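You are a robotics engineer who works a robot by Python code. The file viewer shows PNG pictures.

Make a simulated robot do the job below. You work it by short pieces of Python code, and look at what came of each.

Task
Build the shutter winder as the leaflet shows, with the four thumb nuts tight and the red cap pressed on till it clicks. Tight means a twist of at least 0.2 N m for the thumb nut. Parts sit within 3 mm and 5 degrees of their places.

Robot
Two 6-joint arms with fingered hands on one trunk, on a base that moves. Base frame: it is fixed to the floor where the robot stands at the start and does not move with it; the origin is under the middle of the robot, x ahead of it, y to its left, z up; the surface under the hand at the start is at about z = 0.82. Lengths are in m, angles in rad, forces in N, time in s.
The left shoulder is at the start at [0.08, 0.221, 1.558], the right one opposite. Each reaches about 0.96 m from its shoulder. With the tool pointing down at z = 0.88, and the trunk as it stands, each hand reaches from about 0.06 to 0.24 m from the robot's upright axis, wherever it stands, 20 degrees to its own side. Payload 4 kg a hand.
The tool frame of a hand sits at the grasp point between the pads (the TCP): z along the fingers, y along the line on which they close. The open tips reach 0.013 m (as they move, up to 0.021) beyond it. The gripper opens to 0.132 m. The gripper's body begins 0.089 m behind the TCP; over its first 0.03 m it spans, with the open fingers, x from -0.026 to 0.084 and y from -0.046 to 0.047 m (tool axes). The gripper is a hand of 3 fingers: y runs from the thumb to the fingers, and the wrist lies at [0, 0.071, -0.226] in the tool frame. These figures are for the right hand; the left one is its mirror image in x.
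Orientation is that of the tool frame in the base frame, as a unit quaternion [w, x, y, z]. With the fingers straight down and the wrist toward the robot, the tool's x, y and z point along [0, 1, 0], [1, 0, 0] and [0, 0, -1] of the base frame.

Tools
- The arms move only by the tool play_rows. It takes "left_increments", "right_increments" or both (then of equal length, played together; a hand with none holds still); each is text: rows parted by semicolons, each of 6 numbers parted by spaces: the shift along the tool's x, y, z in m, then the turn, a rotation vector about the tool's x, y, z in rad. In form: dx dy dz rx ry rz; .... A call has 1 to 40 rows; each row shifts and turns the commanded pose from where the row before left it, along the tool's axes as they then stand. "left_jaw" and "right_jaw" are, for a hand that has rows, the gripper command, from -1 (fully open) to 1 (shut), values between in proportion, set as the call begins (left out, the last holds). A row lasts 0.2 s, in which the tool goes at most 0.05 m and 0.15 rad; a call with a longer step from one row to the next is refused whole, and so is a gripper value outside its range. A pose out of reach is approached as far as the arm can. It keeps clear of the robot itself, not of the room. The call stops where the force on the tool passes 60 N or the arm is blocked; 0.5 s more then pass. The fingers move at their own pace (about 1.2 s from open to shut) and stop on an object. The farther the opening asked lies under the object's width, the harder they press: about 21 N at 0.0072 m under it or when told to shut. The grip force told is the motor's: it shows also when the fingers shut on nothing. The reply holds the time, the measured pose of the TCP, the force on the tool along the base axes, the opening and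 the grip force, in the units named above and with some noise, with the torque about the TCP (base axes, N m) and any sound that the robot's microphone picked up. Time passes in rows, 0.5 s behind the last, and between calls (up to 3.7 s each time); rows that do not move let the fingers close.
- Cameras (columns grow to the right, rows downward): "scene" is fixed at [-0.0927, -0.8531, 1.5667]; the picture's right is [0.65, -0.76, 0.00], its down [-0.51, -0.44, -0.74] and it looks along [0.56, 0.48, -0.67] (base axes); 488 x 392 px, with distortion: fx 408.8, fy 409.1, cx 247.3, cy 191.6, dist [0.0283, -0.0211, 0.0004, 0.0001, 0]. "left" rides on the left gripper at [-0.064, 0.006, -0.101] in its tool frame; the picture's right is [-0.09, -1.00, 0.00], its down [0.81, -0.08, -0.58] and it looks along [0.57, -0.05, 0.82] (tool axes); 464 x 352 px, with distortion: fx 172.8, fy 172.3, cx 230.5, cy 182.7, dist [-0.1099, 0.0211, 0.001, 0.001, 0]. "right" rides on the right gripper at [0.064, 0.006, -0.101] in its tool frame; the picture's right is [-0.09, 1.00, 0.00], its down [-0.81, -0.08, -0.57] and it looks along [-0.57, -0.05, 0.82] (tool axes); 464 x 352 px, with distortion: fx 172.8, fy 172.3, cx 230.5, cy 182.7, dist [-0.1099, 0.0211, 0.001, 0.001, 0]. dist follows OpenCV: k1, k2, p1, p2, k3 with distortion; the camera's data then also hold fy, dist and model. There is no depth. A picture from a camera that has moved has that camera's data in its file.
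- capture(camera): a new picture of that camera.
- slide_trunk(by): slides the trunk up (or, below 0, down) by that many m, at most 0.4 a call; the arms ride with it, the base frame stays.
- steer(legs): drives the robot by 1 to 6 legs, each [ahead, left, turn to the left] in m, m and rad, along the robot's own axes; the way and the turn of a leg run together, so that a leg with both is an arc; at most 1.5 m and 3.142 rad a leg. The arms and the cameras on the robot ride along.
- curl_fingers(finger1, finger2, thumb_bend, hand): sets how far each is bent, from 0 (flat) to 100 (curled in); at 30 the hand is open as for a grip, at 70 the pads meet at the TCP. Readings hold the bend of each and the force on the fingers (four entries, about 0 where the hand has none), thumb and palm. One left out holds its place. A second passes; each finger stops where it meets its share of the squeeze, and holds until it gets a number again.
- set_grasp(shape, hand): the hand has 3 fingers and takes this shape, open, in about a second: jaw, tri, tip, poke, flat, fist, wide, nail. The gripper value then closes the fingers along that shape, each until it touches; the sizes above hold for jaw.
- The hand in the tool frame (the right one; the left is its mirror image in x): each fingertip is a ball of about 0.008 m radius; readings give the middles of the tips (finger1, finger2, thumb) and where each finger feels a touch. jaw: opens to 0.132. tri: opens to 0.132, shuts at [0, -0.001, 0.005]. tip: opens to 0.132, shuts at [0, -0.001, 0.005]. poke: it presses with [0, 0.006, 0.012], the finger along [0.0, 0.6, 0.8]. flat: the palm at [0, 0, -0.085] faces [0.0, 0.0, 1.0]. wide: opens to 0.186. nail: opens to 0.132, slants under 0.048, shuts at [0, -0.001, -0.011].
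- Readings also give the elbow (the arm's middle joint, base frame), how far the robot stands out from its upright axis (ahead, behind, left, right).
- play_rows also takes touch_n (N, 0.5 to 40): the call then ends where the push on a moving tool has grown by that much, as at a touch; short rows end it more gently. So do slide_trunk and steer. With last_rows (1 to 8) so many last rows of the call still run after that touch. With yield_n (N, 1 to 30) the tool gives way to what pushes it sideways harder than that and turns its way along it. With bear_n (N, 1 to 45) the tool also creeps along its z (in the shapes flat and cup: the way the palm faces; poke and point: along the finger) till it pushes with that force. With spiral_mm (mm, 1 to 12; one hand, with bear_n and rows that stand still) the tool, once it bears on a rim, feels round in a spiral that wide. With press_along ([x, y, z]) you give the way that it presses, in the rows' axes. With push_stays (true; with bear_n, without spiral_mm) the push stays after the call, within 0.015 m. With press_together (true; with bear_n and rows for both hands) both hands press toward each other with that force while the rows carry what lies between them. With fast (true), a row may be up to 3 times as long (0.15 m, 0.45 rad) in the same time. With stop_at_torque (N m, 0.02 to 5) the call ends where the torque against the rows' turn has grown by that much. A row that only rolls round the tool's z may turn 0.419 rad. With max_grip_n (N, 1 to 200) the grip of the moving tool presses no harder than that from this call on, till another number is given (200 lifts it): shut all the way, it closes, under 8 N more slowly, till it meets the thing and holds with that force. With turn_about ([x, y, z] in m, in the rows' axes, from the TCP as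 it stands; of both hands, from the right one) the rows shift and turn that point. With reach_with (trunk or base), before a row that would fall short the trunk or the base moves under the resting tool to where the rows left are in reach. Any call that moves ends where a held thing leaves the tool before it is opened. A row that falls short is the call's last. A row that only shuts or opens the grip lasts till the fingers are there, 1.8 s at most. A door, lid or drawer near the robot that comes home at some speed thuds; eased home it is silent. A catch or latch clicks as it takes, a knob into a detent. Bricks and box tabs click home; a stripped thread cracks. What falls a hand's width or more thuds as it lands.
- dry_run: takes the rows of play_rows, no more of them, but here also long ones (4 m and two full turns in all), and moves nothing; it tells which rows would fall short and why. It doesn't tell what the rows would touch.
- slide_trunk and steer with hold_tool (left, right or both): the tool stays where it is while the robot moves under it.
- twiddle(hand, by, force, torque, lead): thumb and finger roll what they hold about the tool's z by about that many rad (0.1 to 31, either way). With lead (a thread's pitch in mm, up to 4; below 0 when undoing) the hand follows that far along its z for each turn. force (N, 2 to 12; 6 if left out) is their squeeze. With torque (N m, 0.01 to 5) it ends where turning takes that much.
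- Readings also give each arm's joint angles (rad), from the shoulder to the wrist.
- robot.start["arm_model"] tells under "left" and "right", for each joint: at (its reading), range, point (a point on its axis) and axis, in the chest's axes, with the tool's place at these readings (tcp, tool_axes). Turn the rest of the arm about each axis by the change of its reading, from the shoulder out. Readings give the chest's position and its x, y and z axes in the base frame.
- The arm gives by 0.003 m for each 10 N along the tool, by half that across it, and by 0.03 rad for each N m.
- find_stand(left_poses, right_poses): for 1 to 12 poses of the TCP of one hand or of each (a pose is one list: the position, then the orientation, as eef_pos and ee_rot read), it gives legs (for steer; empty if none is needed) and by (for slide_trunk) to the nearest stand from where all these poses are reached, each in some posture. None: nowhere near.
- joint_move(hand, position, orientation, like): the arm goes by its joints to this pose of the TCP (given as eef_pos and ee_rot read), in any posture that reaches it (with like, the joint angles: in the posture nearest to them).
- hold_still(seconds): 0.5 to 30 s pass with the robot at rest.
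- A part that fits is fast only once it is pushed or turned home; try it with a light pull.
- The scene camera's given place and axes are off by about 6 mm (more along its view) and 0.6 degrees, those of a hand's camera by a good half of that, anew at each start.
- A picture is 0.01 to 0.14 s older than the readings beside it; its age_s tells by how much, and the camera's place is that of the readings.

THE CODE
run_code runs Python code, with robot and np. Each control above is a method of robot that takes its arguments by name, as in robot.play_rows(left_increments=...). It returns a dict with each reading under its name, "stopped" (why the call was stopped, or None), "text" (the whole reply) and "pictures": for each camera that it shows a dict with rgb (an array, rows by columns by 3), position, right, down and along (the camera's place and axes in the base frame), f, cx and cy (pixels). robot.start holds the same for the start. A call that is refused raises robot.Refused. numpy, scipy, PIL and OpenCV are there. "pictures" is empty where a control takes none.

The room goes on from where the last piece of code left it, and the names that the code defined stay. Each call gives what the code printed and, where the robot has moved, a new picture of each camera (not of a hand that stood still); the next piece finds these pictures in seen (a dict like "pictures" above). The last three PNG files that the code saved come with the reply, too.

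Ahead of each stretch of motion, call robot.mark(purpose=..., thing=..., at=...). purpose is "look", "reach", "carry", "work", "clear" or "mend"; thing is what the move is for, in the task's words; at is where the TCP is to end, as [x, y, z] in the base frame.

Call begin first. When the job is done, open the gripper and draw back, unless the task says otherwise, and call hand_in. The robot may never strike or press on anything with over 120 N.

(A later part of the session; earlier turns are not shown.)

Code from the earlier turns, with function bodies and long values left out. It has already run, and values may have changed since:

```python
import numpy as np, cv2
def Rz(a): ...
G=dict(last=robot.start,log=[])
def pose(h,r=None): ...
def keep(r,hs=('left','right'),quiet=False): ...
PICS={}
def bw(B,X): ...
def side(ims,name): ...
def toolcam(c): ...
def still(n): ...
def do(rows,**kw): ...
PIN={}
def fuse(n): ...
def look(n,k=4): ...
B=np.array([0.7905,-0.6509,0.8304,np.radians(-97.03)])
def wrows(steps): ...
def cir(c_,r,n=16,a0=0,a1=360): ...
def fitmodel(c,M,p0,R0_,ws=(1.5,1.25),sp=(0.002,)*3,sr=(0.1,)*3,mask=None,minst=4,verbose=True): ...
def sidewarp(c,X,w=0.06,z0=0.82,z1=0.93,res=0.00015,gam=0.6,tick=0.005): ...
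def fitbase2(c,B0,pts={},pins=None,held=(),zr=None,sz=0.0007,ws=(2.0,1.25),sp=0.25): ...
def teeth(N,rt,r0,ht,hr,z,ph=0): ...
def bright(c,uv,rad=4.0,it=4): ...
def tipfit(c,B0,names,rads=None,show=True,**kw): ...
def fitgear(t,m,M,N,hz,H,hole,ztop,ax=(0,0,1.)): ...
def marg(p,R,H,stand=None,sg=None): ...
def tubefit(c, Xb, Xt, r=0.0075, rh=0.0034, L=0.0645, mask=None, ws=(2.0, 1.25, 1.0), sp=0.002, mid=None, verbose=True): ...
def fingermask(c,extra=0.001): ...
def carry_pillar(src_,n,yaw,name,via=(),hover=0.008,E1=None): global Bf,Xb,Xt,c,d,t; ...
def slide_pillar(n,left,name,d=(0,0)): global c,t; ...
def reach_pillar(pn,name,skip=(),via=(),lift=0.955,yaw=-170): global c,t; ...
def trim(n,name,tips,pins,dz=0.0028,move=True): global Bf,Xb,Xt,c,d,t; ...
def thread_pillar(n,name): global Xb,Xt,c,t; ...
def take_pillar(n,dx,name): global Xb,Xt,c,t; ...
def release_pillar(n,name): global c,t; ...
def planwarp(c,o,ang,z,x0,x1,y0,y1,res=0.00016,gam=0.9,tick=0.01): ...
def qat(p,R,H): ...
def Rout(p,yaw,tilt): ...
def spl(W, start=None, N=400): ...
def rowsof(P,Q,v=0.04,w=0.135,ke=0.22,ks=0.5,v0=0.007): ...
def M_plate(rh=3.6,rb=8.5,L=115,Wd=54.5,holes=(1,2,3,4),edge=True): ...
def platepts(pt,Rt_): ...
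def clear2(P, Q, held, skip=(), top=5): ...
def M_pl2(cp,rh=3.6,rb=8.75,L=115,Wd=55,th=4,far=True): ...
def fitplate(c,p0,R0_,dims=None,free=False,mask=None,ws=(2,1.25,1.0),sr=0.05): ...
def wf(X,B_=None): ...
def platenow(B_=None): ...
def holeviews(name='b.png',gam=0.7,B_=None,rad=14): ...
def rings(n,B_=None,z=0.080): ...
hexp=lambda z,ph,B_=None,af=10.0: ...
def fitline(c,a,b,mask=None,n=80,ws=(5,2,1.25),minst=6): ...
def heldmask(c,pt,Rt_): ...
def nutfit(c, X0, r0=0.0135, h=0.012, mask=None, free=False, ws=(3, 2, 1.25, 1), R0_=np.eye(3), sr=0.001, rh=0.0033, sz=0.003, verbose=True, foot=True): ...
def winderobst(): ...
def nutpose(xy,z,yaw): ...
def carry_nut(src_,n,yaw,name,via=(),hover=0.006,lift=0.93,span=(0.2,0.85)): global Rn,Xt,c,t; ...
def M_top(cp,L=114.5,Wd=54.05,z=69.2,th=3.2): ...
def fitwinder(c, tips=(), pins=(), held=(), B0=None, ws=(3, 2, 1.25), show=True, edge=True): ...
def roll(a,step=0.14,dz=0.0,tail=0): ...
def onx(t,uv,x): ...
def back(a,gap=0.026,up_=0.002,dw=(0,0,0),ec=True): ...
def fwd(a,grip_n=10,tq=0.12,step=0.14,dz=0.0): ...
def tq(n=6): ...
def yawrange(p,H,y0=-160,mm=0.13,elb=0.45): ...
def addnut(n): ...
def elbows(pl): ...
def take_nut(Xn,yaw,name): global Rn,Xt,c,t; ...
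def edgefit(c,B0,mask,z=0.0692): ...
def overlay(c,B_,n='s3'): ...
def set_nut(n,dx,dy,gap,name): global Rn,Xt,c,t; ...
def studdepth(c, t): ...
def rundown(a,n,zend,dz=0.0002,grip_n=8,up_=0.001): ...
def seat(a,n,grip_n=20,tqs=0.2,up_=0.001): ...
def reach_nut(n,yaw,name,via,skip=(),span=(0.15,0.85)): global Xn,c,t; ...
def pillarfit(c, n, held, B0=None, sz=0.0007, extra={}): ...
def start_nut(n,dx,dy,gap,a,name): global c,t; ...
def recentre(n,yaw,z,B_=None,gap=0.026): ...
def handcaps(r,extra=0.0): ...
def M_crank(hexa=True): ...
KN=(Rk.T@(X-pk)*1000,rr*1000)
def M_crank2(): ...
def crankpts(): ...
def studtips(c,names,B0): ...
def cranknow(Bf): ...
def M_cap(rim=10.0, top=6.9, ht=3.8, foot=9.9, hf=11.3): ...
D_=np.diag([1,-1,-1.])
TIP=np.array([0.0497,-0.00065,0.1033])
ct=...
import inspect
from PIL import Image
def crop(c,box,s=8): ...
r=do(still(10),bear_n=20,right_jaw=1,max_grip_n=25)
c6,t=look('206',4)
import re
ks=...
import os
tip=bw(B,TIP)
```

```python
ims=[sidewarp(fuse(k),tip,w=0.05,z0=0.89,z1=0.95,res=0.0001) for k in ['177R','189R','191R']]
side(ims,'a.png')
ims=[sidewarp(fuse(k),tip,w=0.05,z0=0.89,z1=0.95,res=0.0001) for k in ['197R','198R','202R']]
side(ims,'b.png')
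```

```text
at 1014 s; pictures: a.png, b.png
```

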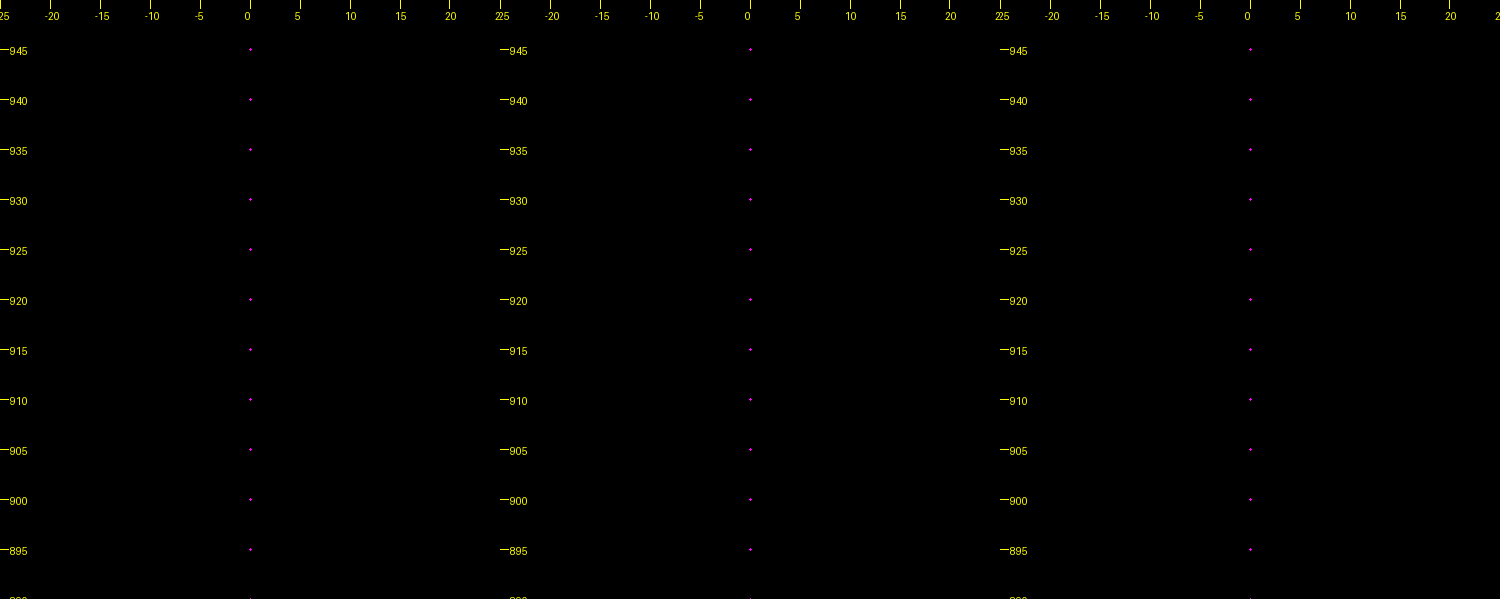

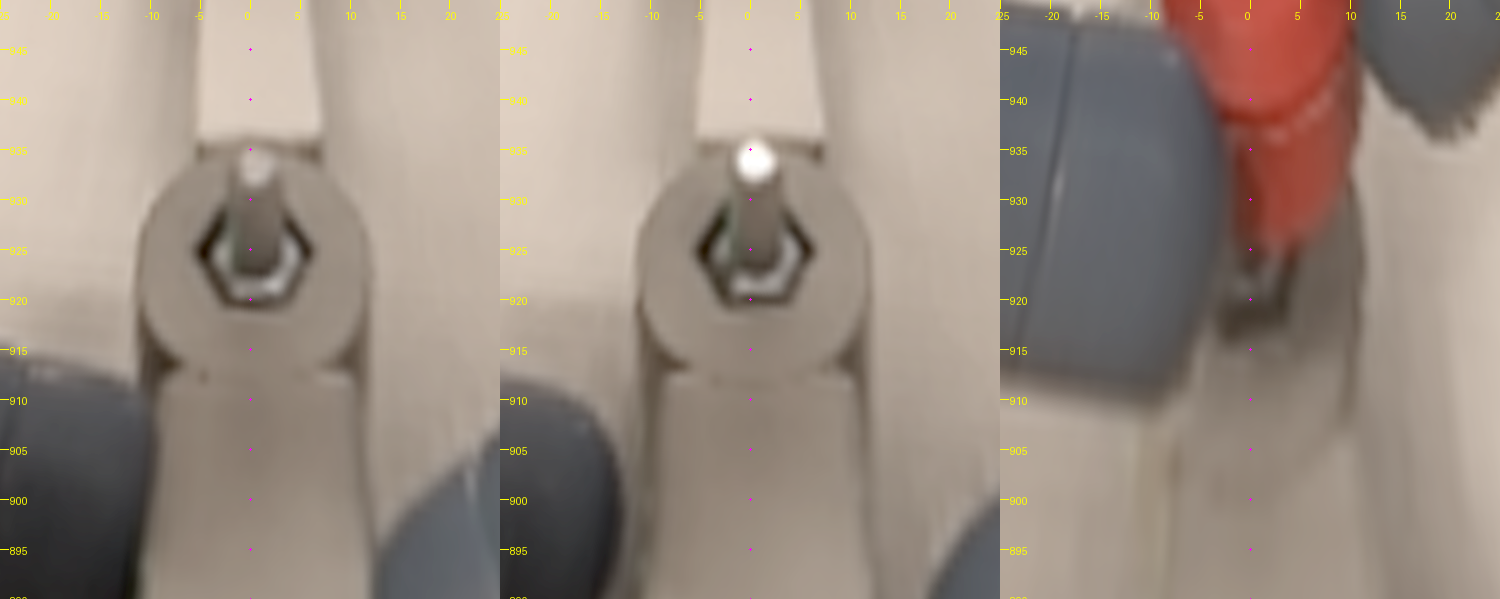

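```python
r=do(still(8),bear_n=30)
print(r['right_fingertips'],r['right_touch'],r['right_mean force'])
c7,t=look('207',4)
res=fitmodel(t,M_cap(),np.array([-0.0016,0.0012,-0.0175]),D_)
p,R=pose('right'); print('cap rim world',p+R@res[0])
a=crop(c6,(190,135,280,225)); b=crop(c7,(190,135,280,225))
W=Image.new('RGB',(a.width*2,a.height)); W.paste(a,(0,0)); W.paste(b,(a.width,0)); W.save('/tmp/cmp.png')
```

```text
t 1015.4 stopped: None
  right [ 0.7873 -0.6996  0.9182] yaw 167.8 z [ 0.0075 -0.0093 -0.9999] F [-1.7, 2.5, 30.3] T [0.0, 0.13, -0.04] gap 0.0153 grip 21.1 ff [19.6, 20.6, 0.0, 0.0, 33.2, 0.0]
  > right joints allow a turn about the tool's z of: [0.175, -1.745]
[[0.0127, 0.0105, -0.0144], [-0.0123, 0.0122, -0.0139], [0.0002, -0.0124, -0.0173]] [[0.0093, 0.0078, -0.012], [-0.0083, 0.0093, -0.0115], [-0.0013, -0.0082, -0.0142]] [-0.79, 2.42, 27.0]
  fit p [ -1.8   2.4 -17.6] sd [0.35 0.08 0.48] [0.8  0.51 5.64] n 48 med 0.48
cap rim world [ 0.7853 -0.6979  0.9357]
at 1015 s; pictures: scene, cmp.png
```

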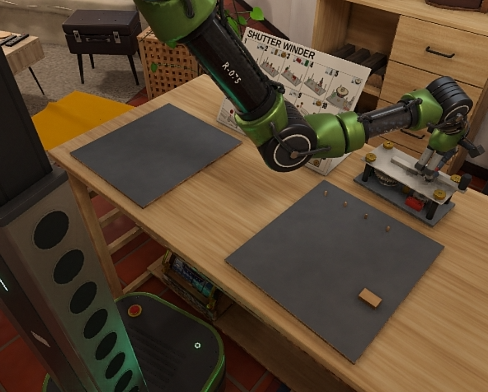

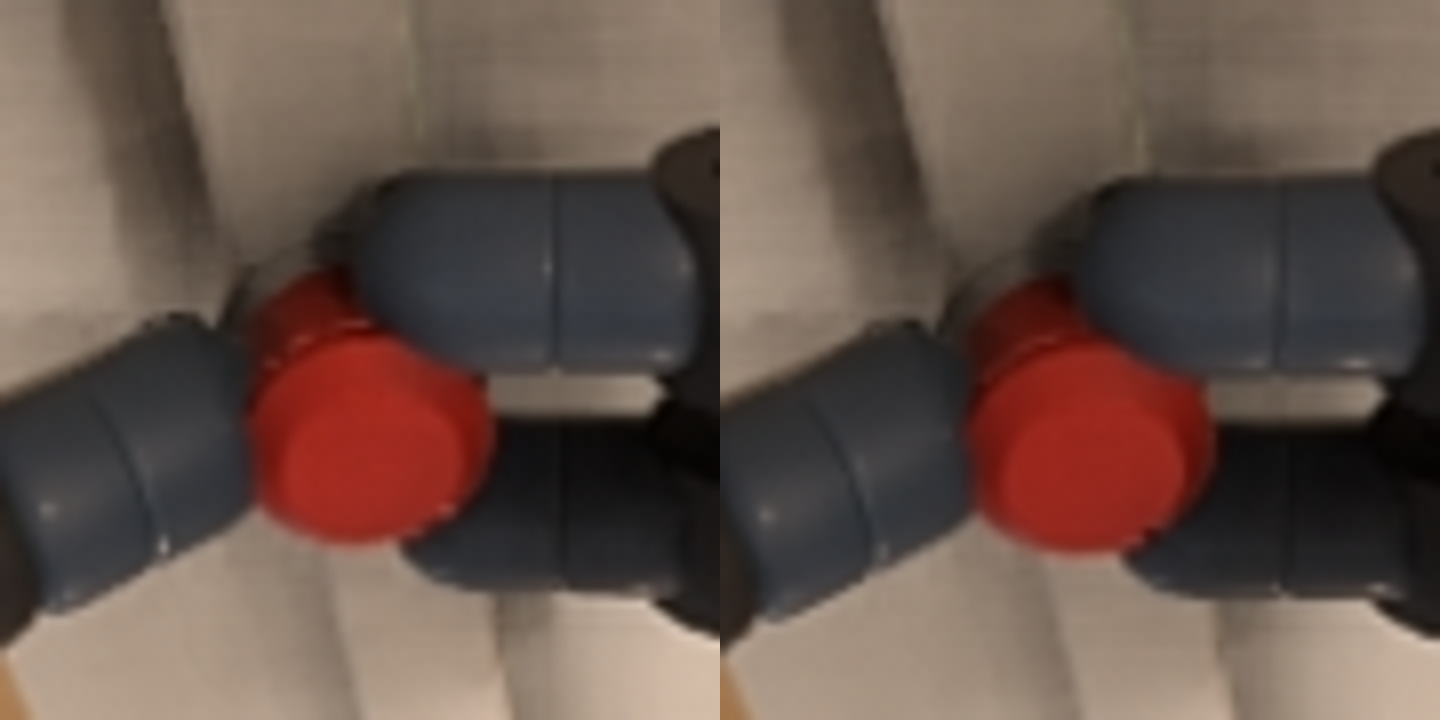

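```python
print([l for l in r['text'].split('\n') if not l.startswith(('left','right'))])
print(KN)
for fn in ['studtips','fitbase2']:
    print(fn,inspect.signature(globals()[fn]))
import glob
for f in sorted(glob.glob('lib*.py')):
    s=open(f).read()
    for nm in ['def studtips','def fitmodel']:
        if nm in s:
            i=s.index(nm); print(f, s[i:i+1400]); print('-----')
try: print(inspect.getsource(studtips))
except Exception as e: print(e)
ims=[Image.fromarray(np.clip(PICS[k]['rgb'],0,255).astype(np.uint8)).crop((120,0,330,290)).resize((210*4,290*4),Image.BICUBIC) for k in ['204R','207R']]
side(ims,'a.png')
```

```text
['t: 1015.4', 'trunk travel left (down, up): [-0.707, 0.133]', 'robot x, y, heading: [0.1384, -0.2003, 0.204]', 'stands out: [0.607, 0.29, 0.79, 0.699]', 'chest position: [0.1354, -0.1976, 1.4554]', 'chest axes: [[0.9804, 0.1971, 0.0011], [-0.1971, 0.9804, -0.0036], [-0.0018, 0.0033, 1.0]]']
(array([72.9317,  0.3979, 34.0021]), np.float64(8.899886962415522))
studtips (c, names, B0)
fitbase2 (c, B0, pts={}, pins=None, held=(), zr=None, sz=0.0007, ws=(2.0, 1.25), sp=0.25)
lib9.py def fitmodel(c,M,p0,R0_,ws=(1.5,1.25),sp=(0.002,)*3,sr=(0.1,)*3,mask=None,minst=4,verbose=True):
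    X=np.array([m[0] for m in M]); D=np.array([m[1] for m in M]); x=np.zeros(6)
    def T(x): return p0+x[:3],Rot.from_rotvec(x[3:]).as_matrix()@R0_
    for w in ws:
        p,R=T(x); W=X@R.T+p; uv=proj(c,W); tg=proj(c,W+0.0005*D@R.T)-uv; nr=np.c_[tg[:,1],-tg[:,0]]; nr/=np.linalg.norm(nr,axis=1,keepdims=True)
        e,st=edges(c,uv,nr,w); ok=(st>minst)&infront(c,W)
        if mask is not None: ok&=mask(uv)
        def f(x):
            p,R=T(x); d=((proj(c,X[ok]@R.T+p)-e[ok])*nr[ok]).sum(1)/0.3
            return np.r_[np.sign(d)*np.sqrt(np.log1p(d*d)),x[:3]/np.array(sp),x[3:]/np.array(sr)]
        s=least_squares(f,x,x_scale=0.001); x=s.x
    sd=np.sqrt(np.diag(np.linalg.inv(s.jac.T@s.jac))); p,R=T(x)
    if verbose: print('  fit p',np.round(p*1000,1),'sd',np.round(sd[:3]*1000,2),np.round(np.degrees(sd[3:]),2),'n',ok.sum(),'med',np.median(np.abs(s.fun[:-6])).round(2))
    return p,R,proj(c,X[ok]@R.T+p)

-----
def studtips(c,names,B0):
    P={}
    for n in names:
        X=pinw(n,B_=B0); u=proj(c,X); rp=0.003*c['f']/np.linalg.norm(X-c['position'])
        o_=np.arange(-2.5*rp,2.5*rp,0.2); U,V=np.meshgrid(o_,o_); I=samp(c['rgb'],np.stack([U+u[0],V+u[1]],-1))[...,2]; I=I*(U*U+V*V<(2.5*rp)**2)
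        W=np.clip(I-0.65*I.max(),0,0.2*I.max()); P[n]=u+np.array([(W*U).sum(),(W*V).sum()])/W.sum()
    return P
at 1015 s; pictures: a.png
```

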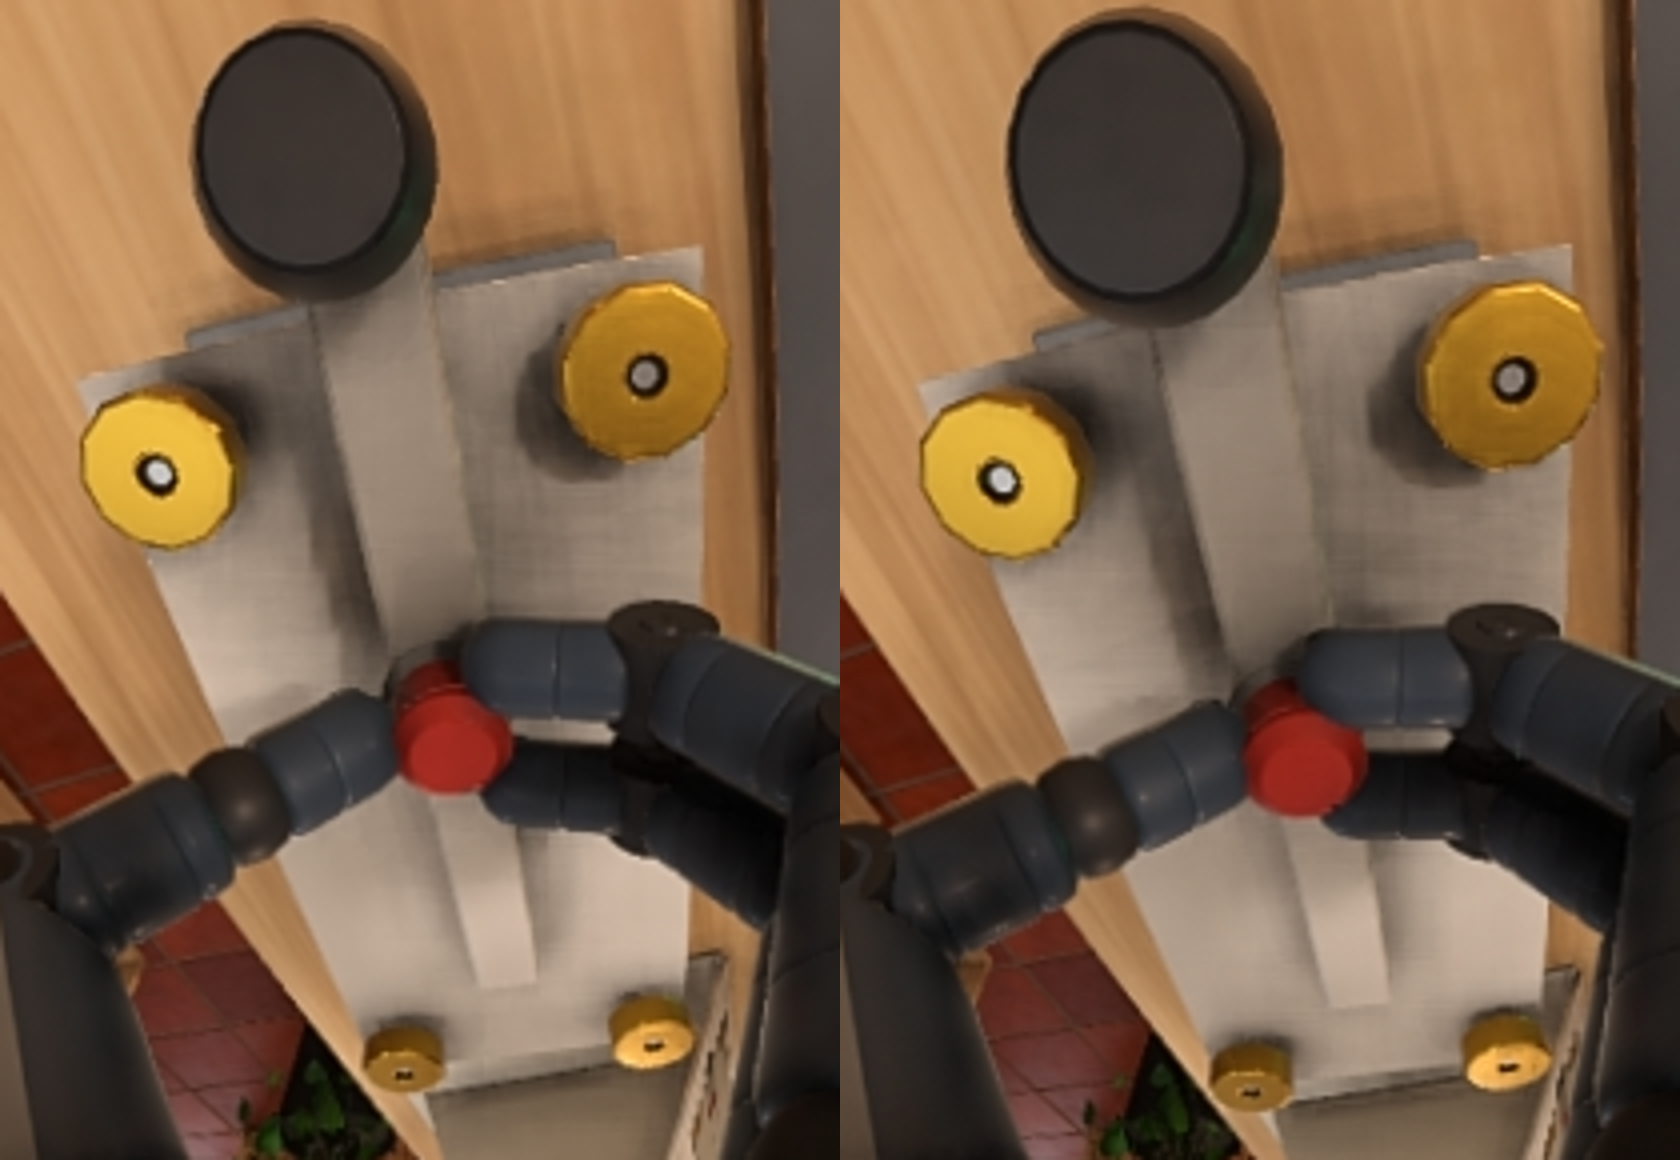

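```python
print(PIN.keys(), TIP)
for nm,dz in [('202R',0),('203R',0),('204R',0),('205R',-0.0022),('206R',-0.0042),('207R',-0.006)]:
    cc=fuse(nm); tt=toolcam(cc); p,R=pose('right',cc['state'])
    P=studtips(cc,['s1','s2','s3','s4'],B)
    Bn=fitbase2(cc,B,pts=P,sz=0.002)
    Bn=Bn[0] if isinstance(Bn,tuple) else Bn
    res=fitmodel(tt,M_cap(),np.array([-0.0018,0.0012,-0.0116+dz]),D_,verbose=False,sr=(0.05,0.05,0.001))
    capw=p+R@res[0]; capz=Rz(-Bn[3])@(R@res[1][:,2])
    # knob top circle
    best=None
    for z0 in (0.956,0.958,0.960,0.962):
        k0=np.array(bw(Bn,TIP))+Rz(Bn[3])@np.array([0.0745,-0.0005,0]); k0[2]=z0
        pk,Rk,uv=fitmodel(cc,cir((0,0,0),KN[1],48),k0,np.eye(3),ws=(3,2,1.25),sp=(0.004,)*3,sr=(0.02,0.02,0.001),verbose=False,minst=2)
        print('    knob',z0,wf(pk,Bn),len(uv))
    print(nm,'B',np.round(Bn[:3],4),round(np.degrees(Bn[3]),2),'cap',wf(capw,Bn),'axis',capz.round(3))
```

```text
dict_keys(['a1', 'a2', 'a3', 'q1', 'q2', 'r1', 'r2', 's1', 's2', 's3', 's4']) [ 0.0497 -0.0006  0.1033]
  base [ 0.79   -0.6505  0.8321] -97.03 d [-0.5  0.4  1.7] sd [0.13 0.13 0.24] n 0 res [[-0.2, -0.2], [0.1, 0.2], [0.0, -0.1], [-0.0, 0.0]]
    knob 0.956 [125.17   0.45 122.98] 48
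    knob 0.958 [125.17   0.45 122.99] 48
    knob 0.96 [125.16   0.44 123.02] 48
    knob 0.962 [125.16   0.44 123.03] 48
202R B [ 0.79   -0.6505  0.8321] -97.03 cap [ 49.59   0.7  121.39] axis [-0.001 -0.033  0.999]
  base [ 0.7914 -0.6513  0.8313] -97.24 d [ 0.9 -0.4  0.9] sd [0.13 0.13 0.24] n 0 res [[-0.1, -0.8], [0.3, 0.9], [-0.0, -0.2], [-0.1, 0.2]]
    knob 0.956 [125.22   0.52 123.49] 48
    knob 0.958 [125.22   0.51 123.51] 48
    knob 0.96 [125.22   0.51 123.52] 48
    knob 0.962 [125.22   0.51 123.54] 48
203R B [ 0.7914 -0.6513  0.8313] -97.24 cap [ 49.45  -1.3  118.18] axis [ 0.012 -0.052  0.999]
  base [ 0.7909 -0.6511  0.8323] -97.14 d [ 0.4 -0.2  1.9] sd [0.12 0.11 0.21] n 0 res [[0.4, -1.0], [-0.4, 0.6], [-0.2, -0.1], [0.1, 0.3]]
    knob 0.956 [125.93  -0.69 122.12] 43
    knob 0.958 [125.92  -0.72 122.27] 46
    knob 0.96 [125.92  -0.7  122.2 ] 47
    knob 0.962 [125.18  -0.73 124.51] 37
204R B [ 0.7909 -0.6511  0.8323] -97.14 cap [ 48.32  -0.69 104.72] axis [ 0.012 -0.02   1.   ]
  base [ 0.7912 -0.6514  0.8325] -97.32 d [ 0.7 -0.5  2.1] sd [0.12 0.11 0.2 ] n 0 res [[0.6, -0.2], [-0.1, -0.2], [-0.3, -0.3], [-0.0, 0.5]]
    knob 0.956 [124.71   0.03 124.86] 33
    knob 0.958 [124.75   0.23 124.63] 46
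    knob 0.96 [124.74   0.25 124.62] 46
    knob 0.962 [124.73  -0.1  126.93] 34
205R B [ 0.7912 -0.6514  0.8325] -97.32 cap [ 48.17  -1.21 104.79] axis [-0.013 -0.095  0.995]
  base [ 0.7905 -0.6508  0.8308] -97.29 d [0.  0.1 0.4] sd [0.12 0.11 0.2 ] n 0 res [[0.4, -0.7], [-0.1, 1.5], [0.4, -0.7], [-0.6, 0.3]]
    knob 0.956 [123.63   0.11 127.56] 44
    knob 0.958 [123.57  -0.67 130.92] 31
    knob 0.96 [123.59  -0.77 131.97] 32
    knob 0.962 [123.61  -0.53 132.05] 30
206R B [ 0.7905 -0.6508  0.8308] -97.29 cap [ 48.71  -0.42 106.27] axis [ 0.008 -0.012  1.   ]
  base [ 0.7914 -0.6501  0.8305] -97.28 d [0.9 0.8 0.1] sd [0.11 0.11 0.2 ] n 0 res [[0.1, -0.2], [0.3, 0.7], [0.2, -0.5], [-0.4, 0.3]]
    knob 0.956 [124.27  -0.96 126.3 ] 25
    knob 0.958 [123.68  -0.56 130.4 ] 27
    knob 0.96 [123.5   -0.44 131.1 ] 28
    knob 0.962 [123.64  -0.06 131.31] 34
207R B [ 0.7914 -0.6501  0.8305] -97.28 cap [ 48.3   -0.12 105.41] axis [ 0.005 -0.034  0.999]
at 1015 s; pictures: none, as the robot has not moved
```

```python
r=keep(robot.hold_still(seconds=0.5)); print(r['right_fingertips'],r['right_touch'],r['right_mean force'])
c8,t=look('208',4)
for e in G['log'][-8:]:
    print(e.get('t'),e.get('right_eef_pos'),e.get('right_ft_force'),e.get('right_mean force'),e.get('stopped'))
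print(open('printed.txt').read().count('sound'))
```

```text
t 1015.9 stopped: None
  left [0.0499 0.5328 0.9847] yaw -18.7 z [ 0.0012 -0.0016 -1.    ] F [0.2, -0.1, -0.3] T [-0.03, 0.01, 0.01] gap 0.1317 grip 0.0 ff [0.0, 0.1, 0.0, 0.1, 0.1, 0.0]
  right [ 0.7874 -0.6996  0.9182] yaw 167.8 z [ 0.0075 -0.0093 -0.9999] F [-1.0, 2.3, 30.5] T [0.03, 0.14, -0.02] gap 0.0153 grip 21.1 ff [19.8, 20.7, 0.0, 0.0, 33.1, 0.0]
[[0.0127, 0.0105, -0.0144], [-0.0123, 0.0122, -0.0139], [0.0002, -0.0124, -0.0173]] [[0.0096, 0.0074, -0.0123], [-0.0083, 0.0086, -0.0124], [-0.0009, -0.0079, -0.014]] [-1.29, 2.18, 30.88]
1005.5 [0.7852, -0.7003, 0.941] [0.3, 0.1, -0.6] None None
1006.3 [0.7846, -0.7012, 0.9366] [0.5, 0.3, -0.5] None None
1008.6 [0.7845, -0.7007, 0.9251] [-0.5, -0.3, -0.4] None None
1009.2 [0.7846, -0.7008, 0.925] [0.3, 0.5, 0.7] [-0.07, 0.8, -0.04] None
1011.3 [0.7857, -0.7004, 0.9233] [-0.3, 1.7, 10.0] [0.02, 1.25, 8.31] None
1013.5 [0.7857, -0.7004, 0.9202] [-1.2, 2.6, 19.1] [-0.55, 1.73, 16.68] None
1015.4 [0.7873, -0.6996, 0.9182] [-1.7, 2.5, 30.3] [-0.79, 2.42, 27.0] None
1015.9 [0.7874, -0.6996, 0.9182] [-1.0, 2.3, 30.5] [-1.29, 2.18, 30.88] None
0
at 1016 s; pictures: scene
```

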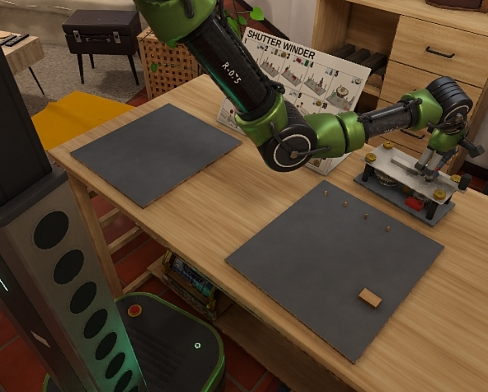

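```python
r=do(wrows([(0,0,0.002)]*5+[(0,0,0)]*2),right_jaw=1,max_grip_n=12)
print(r['right_fingertips'],r['right_touch'],r['right_mean force'])
c9,t=look('209',4)
res=fitmodel(t,M_cap(),np.array([-0.0016,0.0012,-0.015]),D_)
p,R=pose('right'); print('cap rim world',p+R@res[0])
a=crop(c8,(190,135,280,225)); b=crop(c9,(190,135,280,225))
W=Image.new('RGB',(a.width*2,a.height)); W.paste(a,(0,0)); W.paste(b,(a.width,0)); W.save('/tmp/cmp.png')
```

```text
t 1017.3 stopped: None
  right [ 0.7862 -0.7021  0.9195] yaw 167.8 z [ 0.0107 -0.0068 -0.9999] F [0.4, 3.4, 15.9] T [0.01, 0.07, 0.01] gap 0.0136 grip 12.3 ff [11.3, 11.9, 0.0, 0.0, 19.8, 0.1]
  > right joints allow a turn about the tool's z of: [0.175, -1.92]
[[0.0118, 0.0107, -0.0127], [-0.0124, 0.0113, -0.0126], [0.0, -0.0127, -0.015]] [[0.0079, 0.008, -0.0105], [-0.0083, 0.0091, -0.0109], [-0.001, -0.0079, -0.0135]] [0.02, 3.07, 16.83]
  fit p [ -2.7   2.  -14.7] sd [0.28 0.09 0.39] [0.76 0.51 5.64] n 43 med 0.44
cap rim world [ 0.7849 -0.6988  0.9351]
at 1017 s; pictures: scene, cmp.png
```

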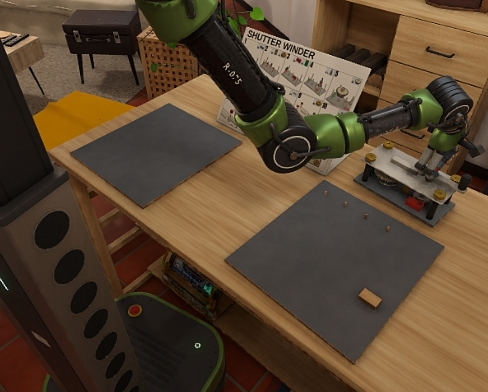

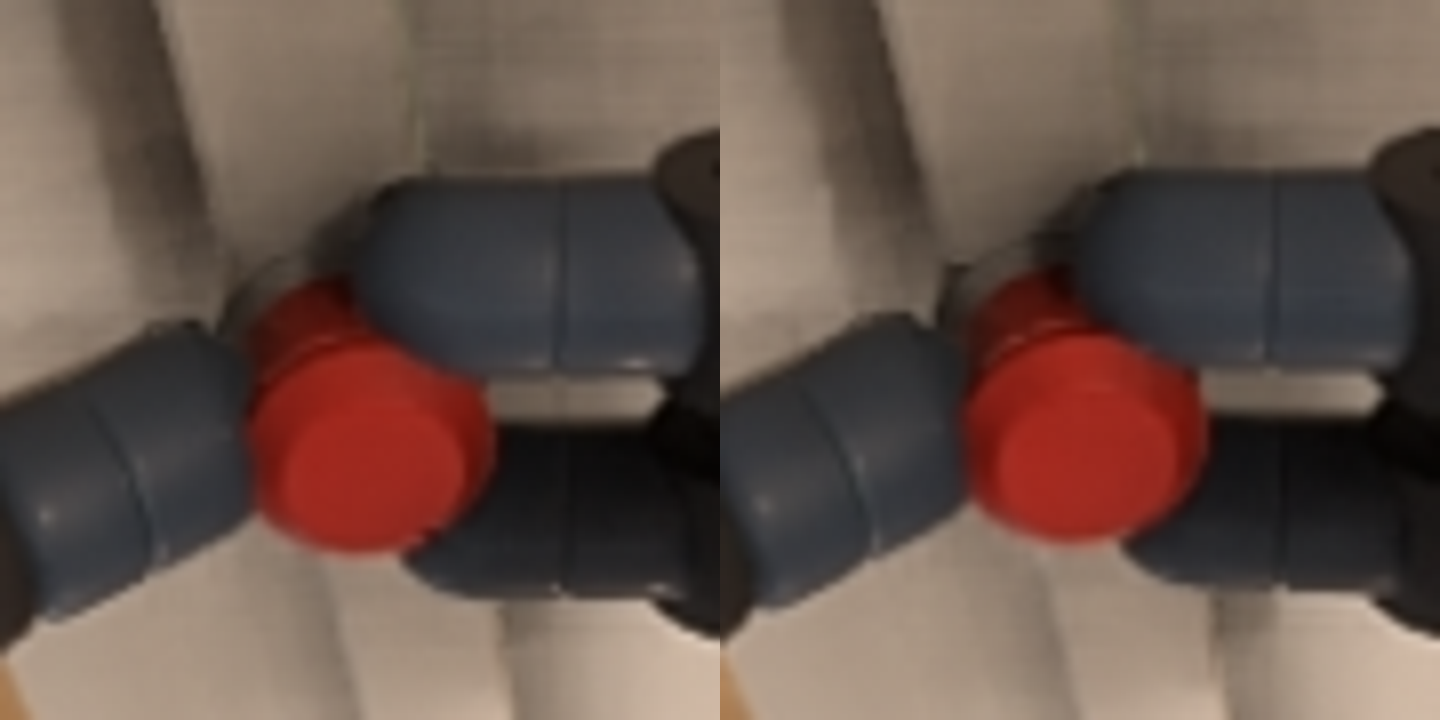

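```python
r=do(wrows([(0,0.0002,0.002)]*5+[(0,0,0)]*2))
print(r['right_fingertips'],r['right_touch'],r['right_mean force'])
c10,t=look('210',4)
res=fitmodel(t,M_cap(),np.array([-0.002,0.0012,-0.0135]),D_)
p,R=pose('right'); print('cap rim world',p+R@res[0])
a=crop(c9,(190,135,280,225)); b=crop(c10,(190,135,280,225))
W=Image.new('RGB',(a.width*2,a.height)); W.paste(a,(0,0)); W.paste(b,(a.width,0)); W.save('/tmp/cmp.png')
```

```text
t 1018.8 stopped: None
  right [ 0.7849 -0.6998  0.9225] yaw 167.7 z [ 0.0041 -0.0019 -1.    ] F [1.0, -0.6, 2.4] T [-0.02, 0.02, -0.01] gap 0.0115 grip 11.7 ff [6.3, 5.9, 0.1, 0.0, 10.5, 0.0]
  > right joints allow a turn about the tool's z of: [0.175, -1.92]
[[0.012, 0.0108, -0.0117], [-0.0117, 0.0124, -0.0126], [0.0, -0.0137, -0.0144]] [[0.008, 0.0066, -0.0124], [-0.0073, 0.0087, -0.0116], [0.0002, -0.008, -0.0144]] [0.75, -0.36, 3.35]
  fit p [ -1.9   2.1 -14.5] sd [0.25 0.06 0.37] [0.66 0.5  5.63] n 61 med 0.46
cap rim world [ 0.7835 -0.6977  0.9373]
at 1019 s; pictures: scene, cmp.png
```

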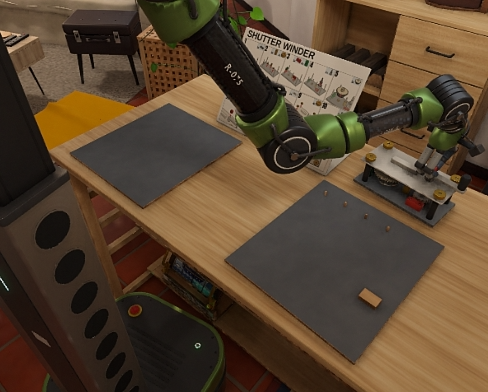

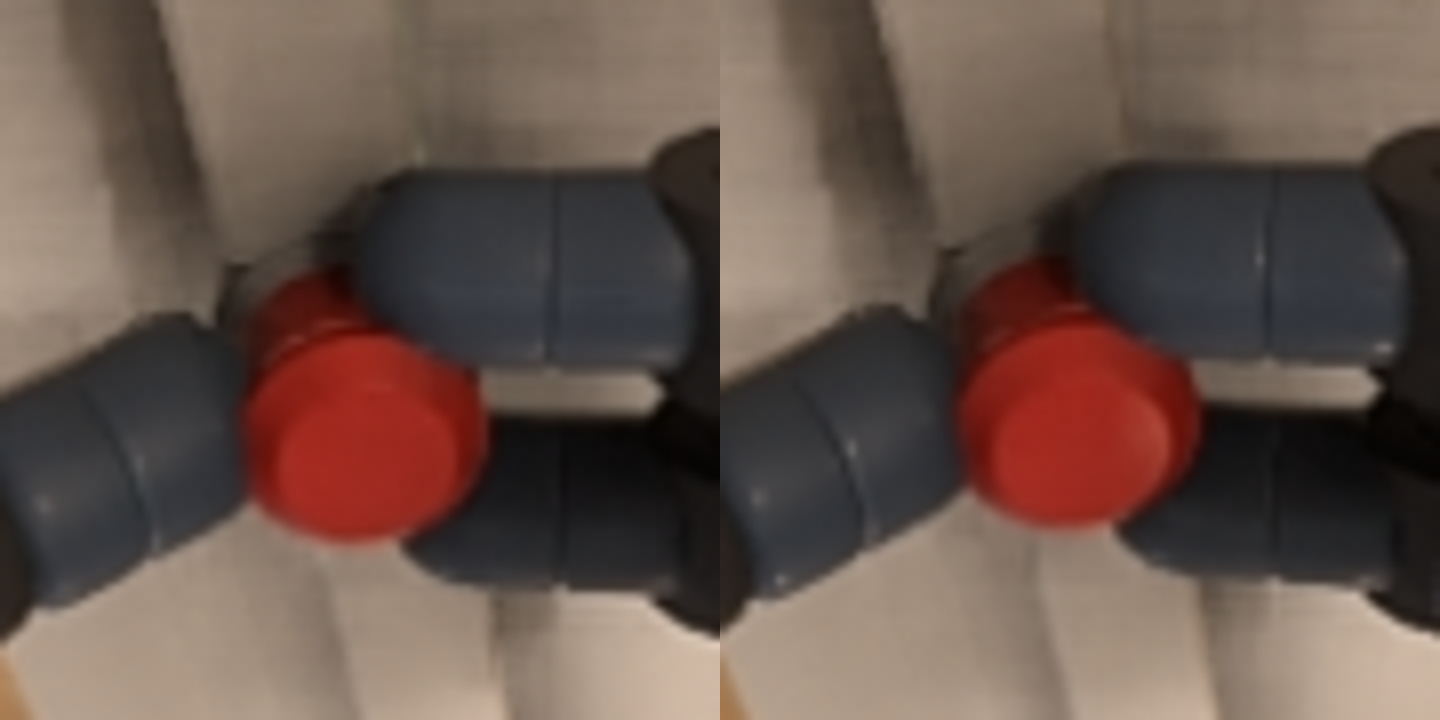

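```python
r=do(wrows([(0,0,0.00125)]*4+[(0,0,0)]*4))
print(r['right_fingertips'],r['right_touch'],r['right_mean force'])
c11,t=look('211',4)
res=fitmodel(t,M_cap(),np.array([-0.002,0.0018,-0.0135]),D_)
p,R=pose('right'); print('cap rim world',p+R@res[0])
a=crop(c10,(190,135,280,225)); b=crop(c11,(190,135,280,225))
W=Image.new('RGB',(a.width*2,a.height)); W.paste(a,(0,0)); W.paste(b,(a.width,0)); W.save('/tmp/cmp.png')
```

```text
t 1020.5 stopped: None
  right [ 0.7854 -0.6996  0.925 ] yaw 167.7 z [ 0.0041 -0.0019 -1.    ] F [0.0, 0.7, -0.2] T [-0.03, -0.03, 0.0] gap 0.0113 grip 12.1 ff [6.7, 6.0, 0.0, 0.0, 10.0, 0.0]
  > right joints allow a turn about the tool's z of: [0.175, -2.094]
[[0.0113, 0.0106, -0.0112], [-0.0117, 0.0124, -0.0126], [0.0, -0.0137, -0.0144]] [[0.008, 0.0068, -0.0119], [-0.0077, 0.0082, -0.0126], [-0.0001, -0.0078, -0.014]] [0.19, 0.1, -0.03]
  fit p [ -1.1   2.2 -14.7] sd [0.43 0.06 0.58] [0.62 0.54 5.46] n 67 med 0.72
cap rim world [ 0.783  -0.6981  0.9403]
at 1021 s; pictures: scene, right, cmp.png
```

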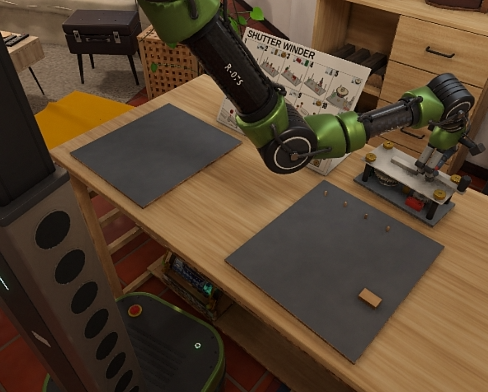

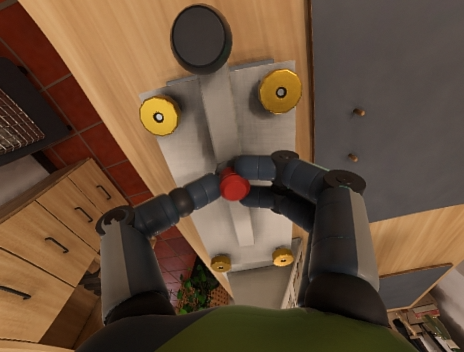

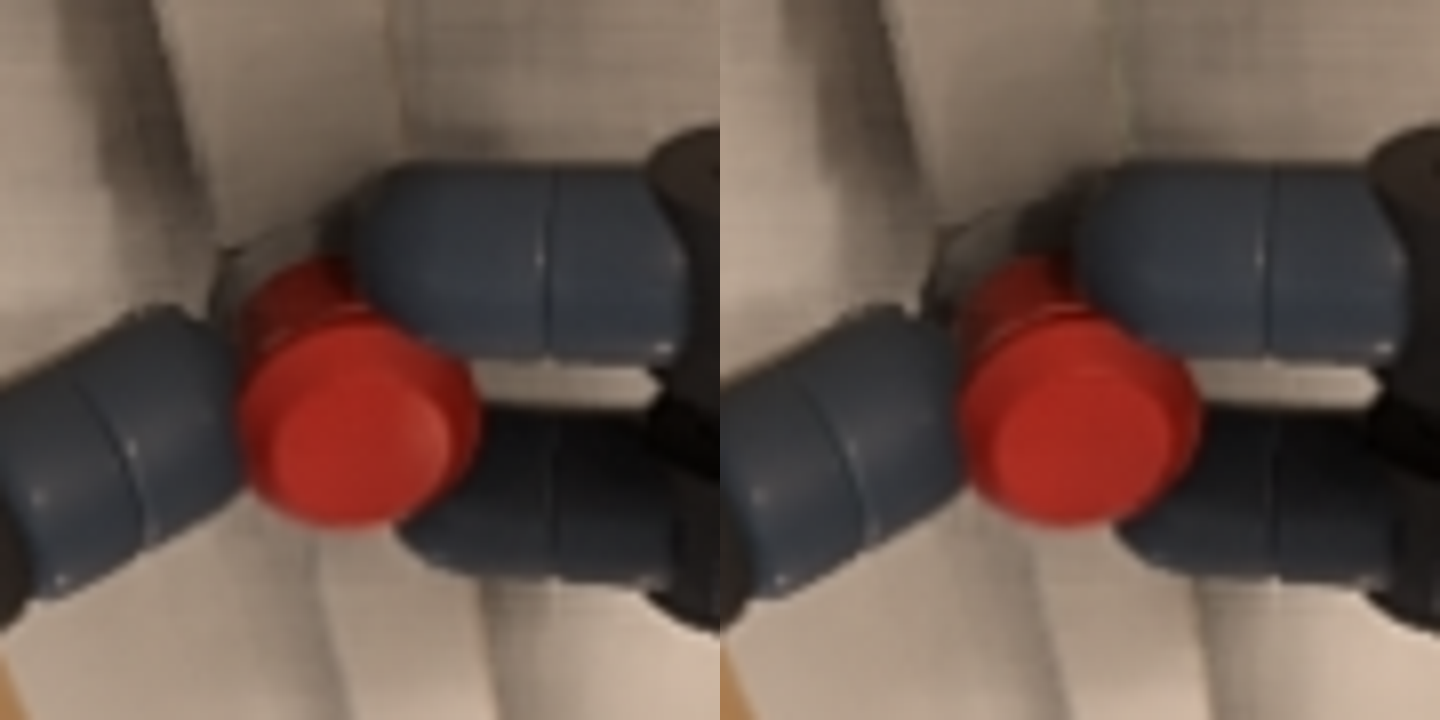

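```python
for f in ['w0.png','w1.png','w2.png','3R.png','4R.png','r.png','s.png','s2.png']:
    print(f,Image.open(f).size)
print(sorted(os.listdir('pics'))[:10], len(os.listdir('pics')))
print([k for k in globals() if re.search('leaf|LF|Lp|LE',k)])
Lc=np.array([0.79,-0.28,0.95])
for k,cc in PICS.items():
    if k.endswith(('R','L')):
        d=Lc-np.array(cc['position']); 
        cs=d@np.array(cc['along'])/np.linalg.norm(d)
        if cs>0.6 and np.linalg.norm(d)<0.6: print(k,round(np.linalg.norm(d),2),round(cs,2),end=' | ')
```

```text
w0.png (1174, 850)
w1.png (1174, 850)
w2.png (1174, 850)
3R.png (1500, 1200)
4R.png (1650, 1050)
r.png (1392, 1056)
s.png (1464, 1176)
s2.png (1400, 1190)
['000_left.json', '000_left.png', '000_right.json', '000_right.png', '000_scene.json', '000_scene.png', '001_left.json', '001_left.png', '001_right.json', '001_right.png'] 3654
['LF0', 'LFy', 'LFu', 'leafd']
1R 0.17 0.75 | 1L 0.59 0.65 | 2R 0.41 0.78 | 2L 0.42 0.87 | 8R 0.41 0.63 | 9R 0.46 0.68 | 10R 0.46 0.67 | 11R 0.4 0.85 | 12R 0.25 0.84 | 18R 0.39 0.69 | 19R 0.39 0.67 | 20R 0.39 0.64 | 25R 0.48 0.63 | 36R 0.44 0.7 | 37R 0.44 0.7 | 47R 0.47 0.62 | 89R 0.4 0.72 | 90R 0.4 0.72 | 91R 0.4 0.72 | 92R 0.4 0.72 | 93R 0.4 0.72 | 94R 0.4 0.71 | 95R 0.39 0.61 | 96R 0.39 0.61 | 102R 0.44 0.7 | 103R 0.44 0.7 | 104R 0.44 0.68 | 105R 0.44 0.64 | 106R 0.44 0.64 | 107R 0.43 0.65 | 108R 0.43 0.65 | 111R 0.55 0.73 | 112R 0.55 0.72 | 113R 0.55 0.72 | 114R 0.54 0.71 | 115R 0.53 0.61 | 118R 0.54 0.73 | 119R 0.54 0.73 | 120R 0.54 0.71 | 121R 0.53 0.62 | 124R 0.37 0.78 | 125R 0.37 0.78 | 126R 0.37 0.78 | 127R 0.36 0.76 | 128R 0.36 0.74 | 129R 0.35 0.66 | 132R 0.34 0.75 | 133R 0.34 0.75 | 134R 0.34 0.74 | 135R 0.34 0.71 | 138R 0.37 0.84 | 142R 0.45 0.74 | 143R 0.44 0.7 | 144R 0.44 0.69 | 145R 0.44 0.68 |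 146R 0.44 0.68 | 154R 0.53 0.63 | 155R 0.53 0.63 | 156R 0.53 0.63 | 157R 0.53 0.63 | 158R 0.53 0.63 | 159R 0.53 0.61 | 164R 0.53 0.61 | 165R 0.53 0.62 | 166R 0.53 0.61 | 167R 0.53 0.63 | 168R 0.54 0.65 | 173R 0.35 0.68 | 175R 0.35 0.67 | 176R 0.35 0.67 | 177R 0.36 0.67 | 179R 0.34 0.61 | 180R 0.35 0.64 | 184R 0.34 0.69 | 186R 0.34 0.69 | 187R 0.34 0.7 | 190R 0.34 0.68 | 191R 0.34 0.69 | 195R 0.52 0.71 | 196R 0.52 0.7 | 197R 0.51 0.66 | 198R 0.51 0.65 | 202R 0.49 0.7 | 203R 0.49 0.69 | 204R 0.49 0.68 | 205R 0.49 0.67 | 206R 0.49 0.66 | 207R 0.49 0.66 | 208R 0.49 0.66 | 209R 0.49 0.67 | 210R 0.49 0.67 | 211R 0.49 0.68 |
at 1021 s; pictures: none, as the robot has not moved
```

View /workdir/runs/start0/4R.png

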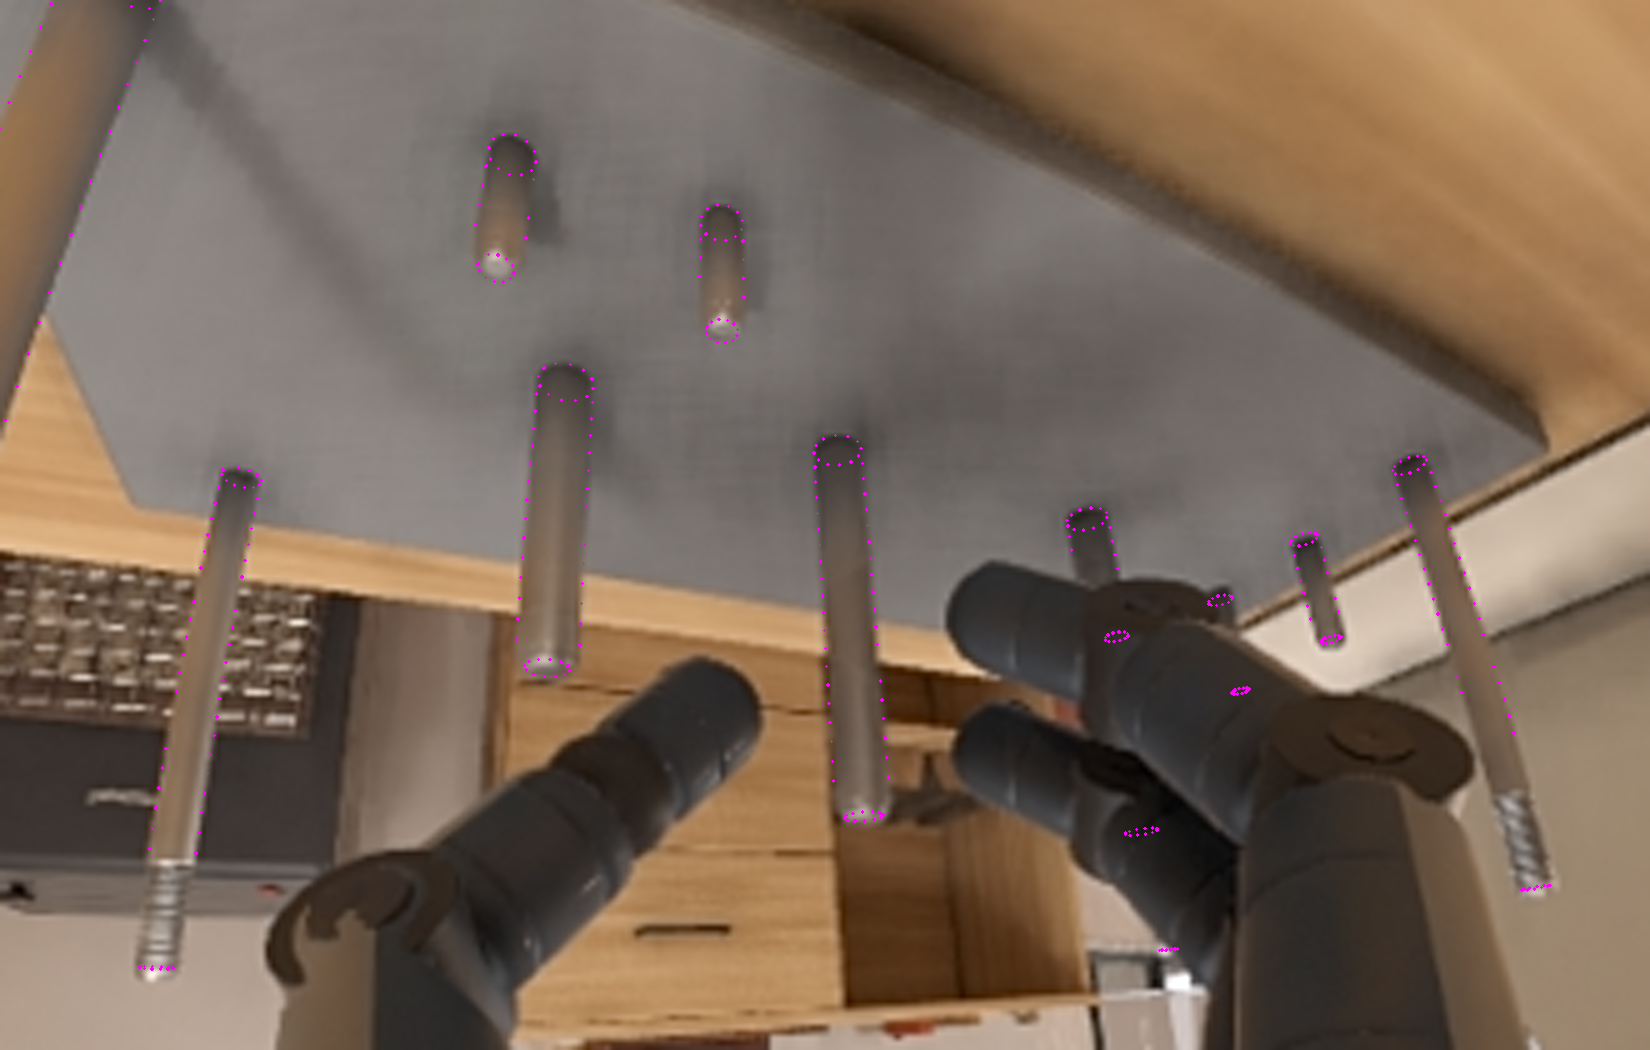

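```python
def big(k,box=None,s=4):
    im=Image.fromarray(np.clip(PICS[k]['rgb'],0,255).astype(np.uint8))
    if box: im=im.crop(box)
    return im.resize((im.width*s,im.height*s),Image.LANCZOS)
big('1R').save('a.png')
big('12R').save('b.png')
side([big('199R',(170,110,300,240),6),big('200R',(170,110,300,240),6)],'c.png')
```

```text
at 1021 s; pictures: a.png, b.png, c.png
```

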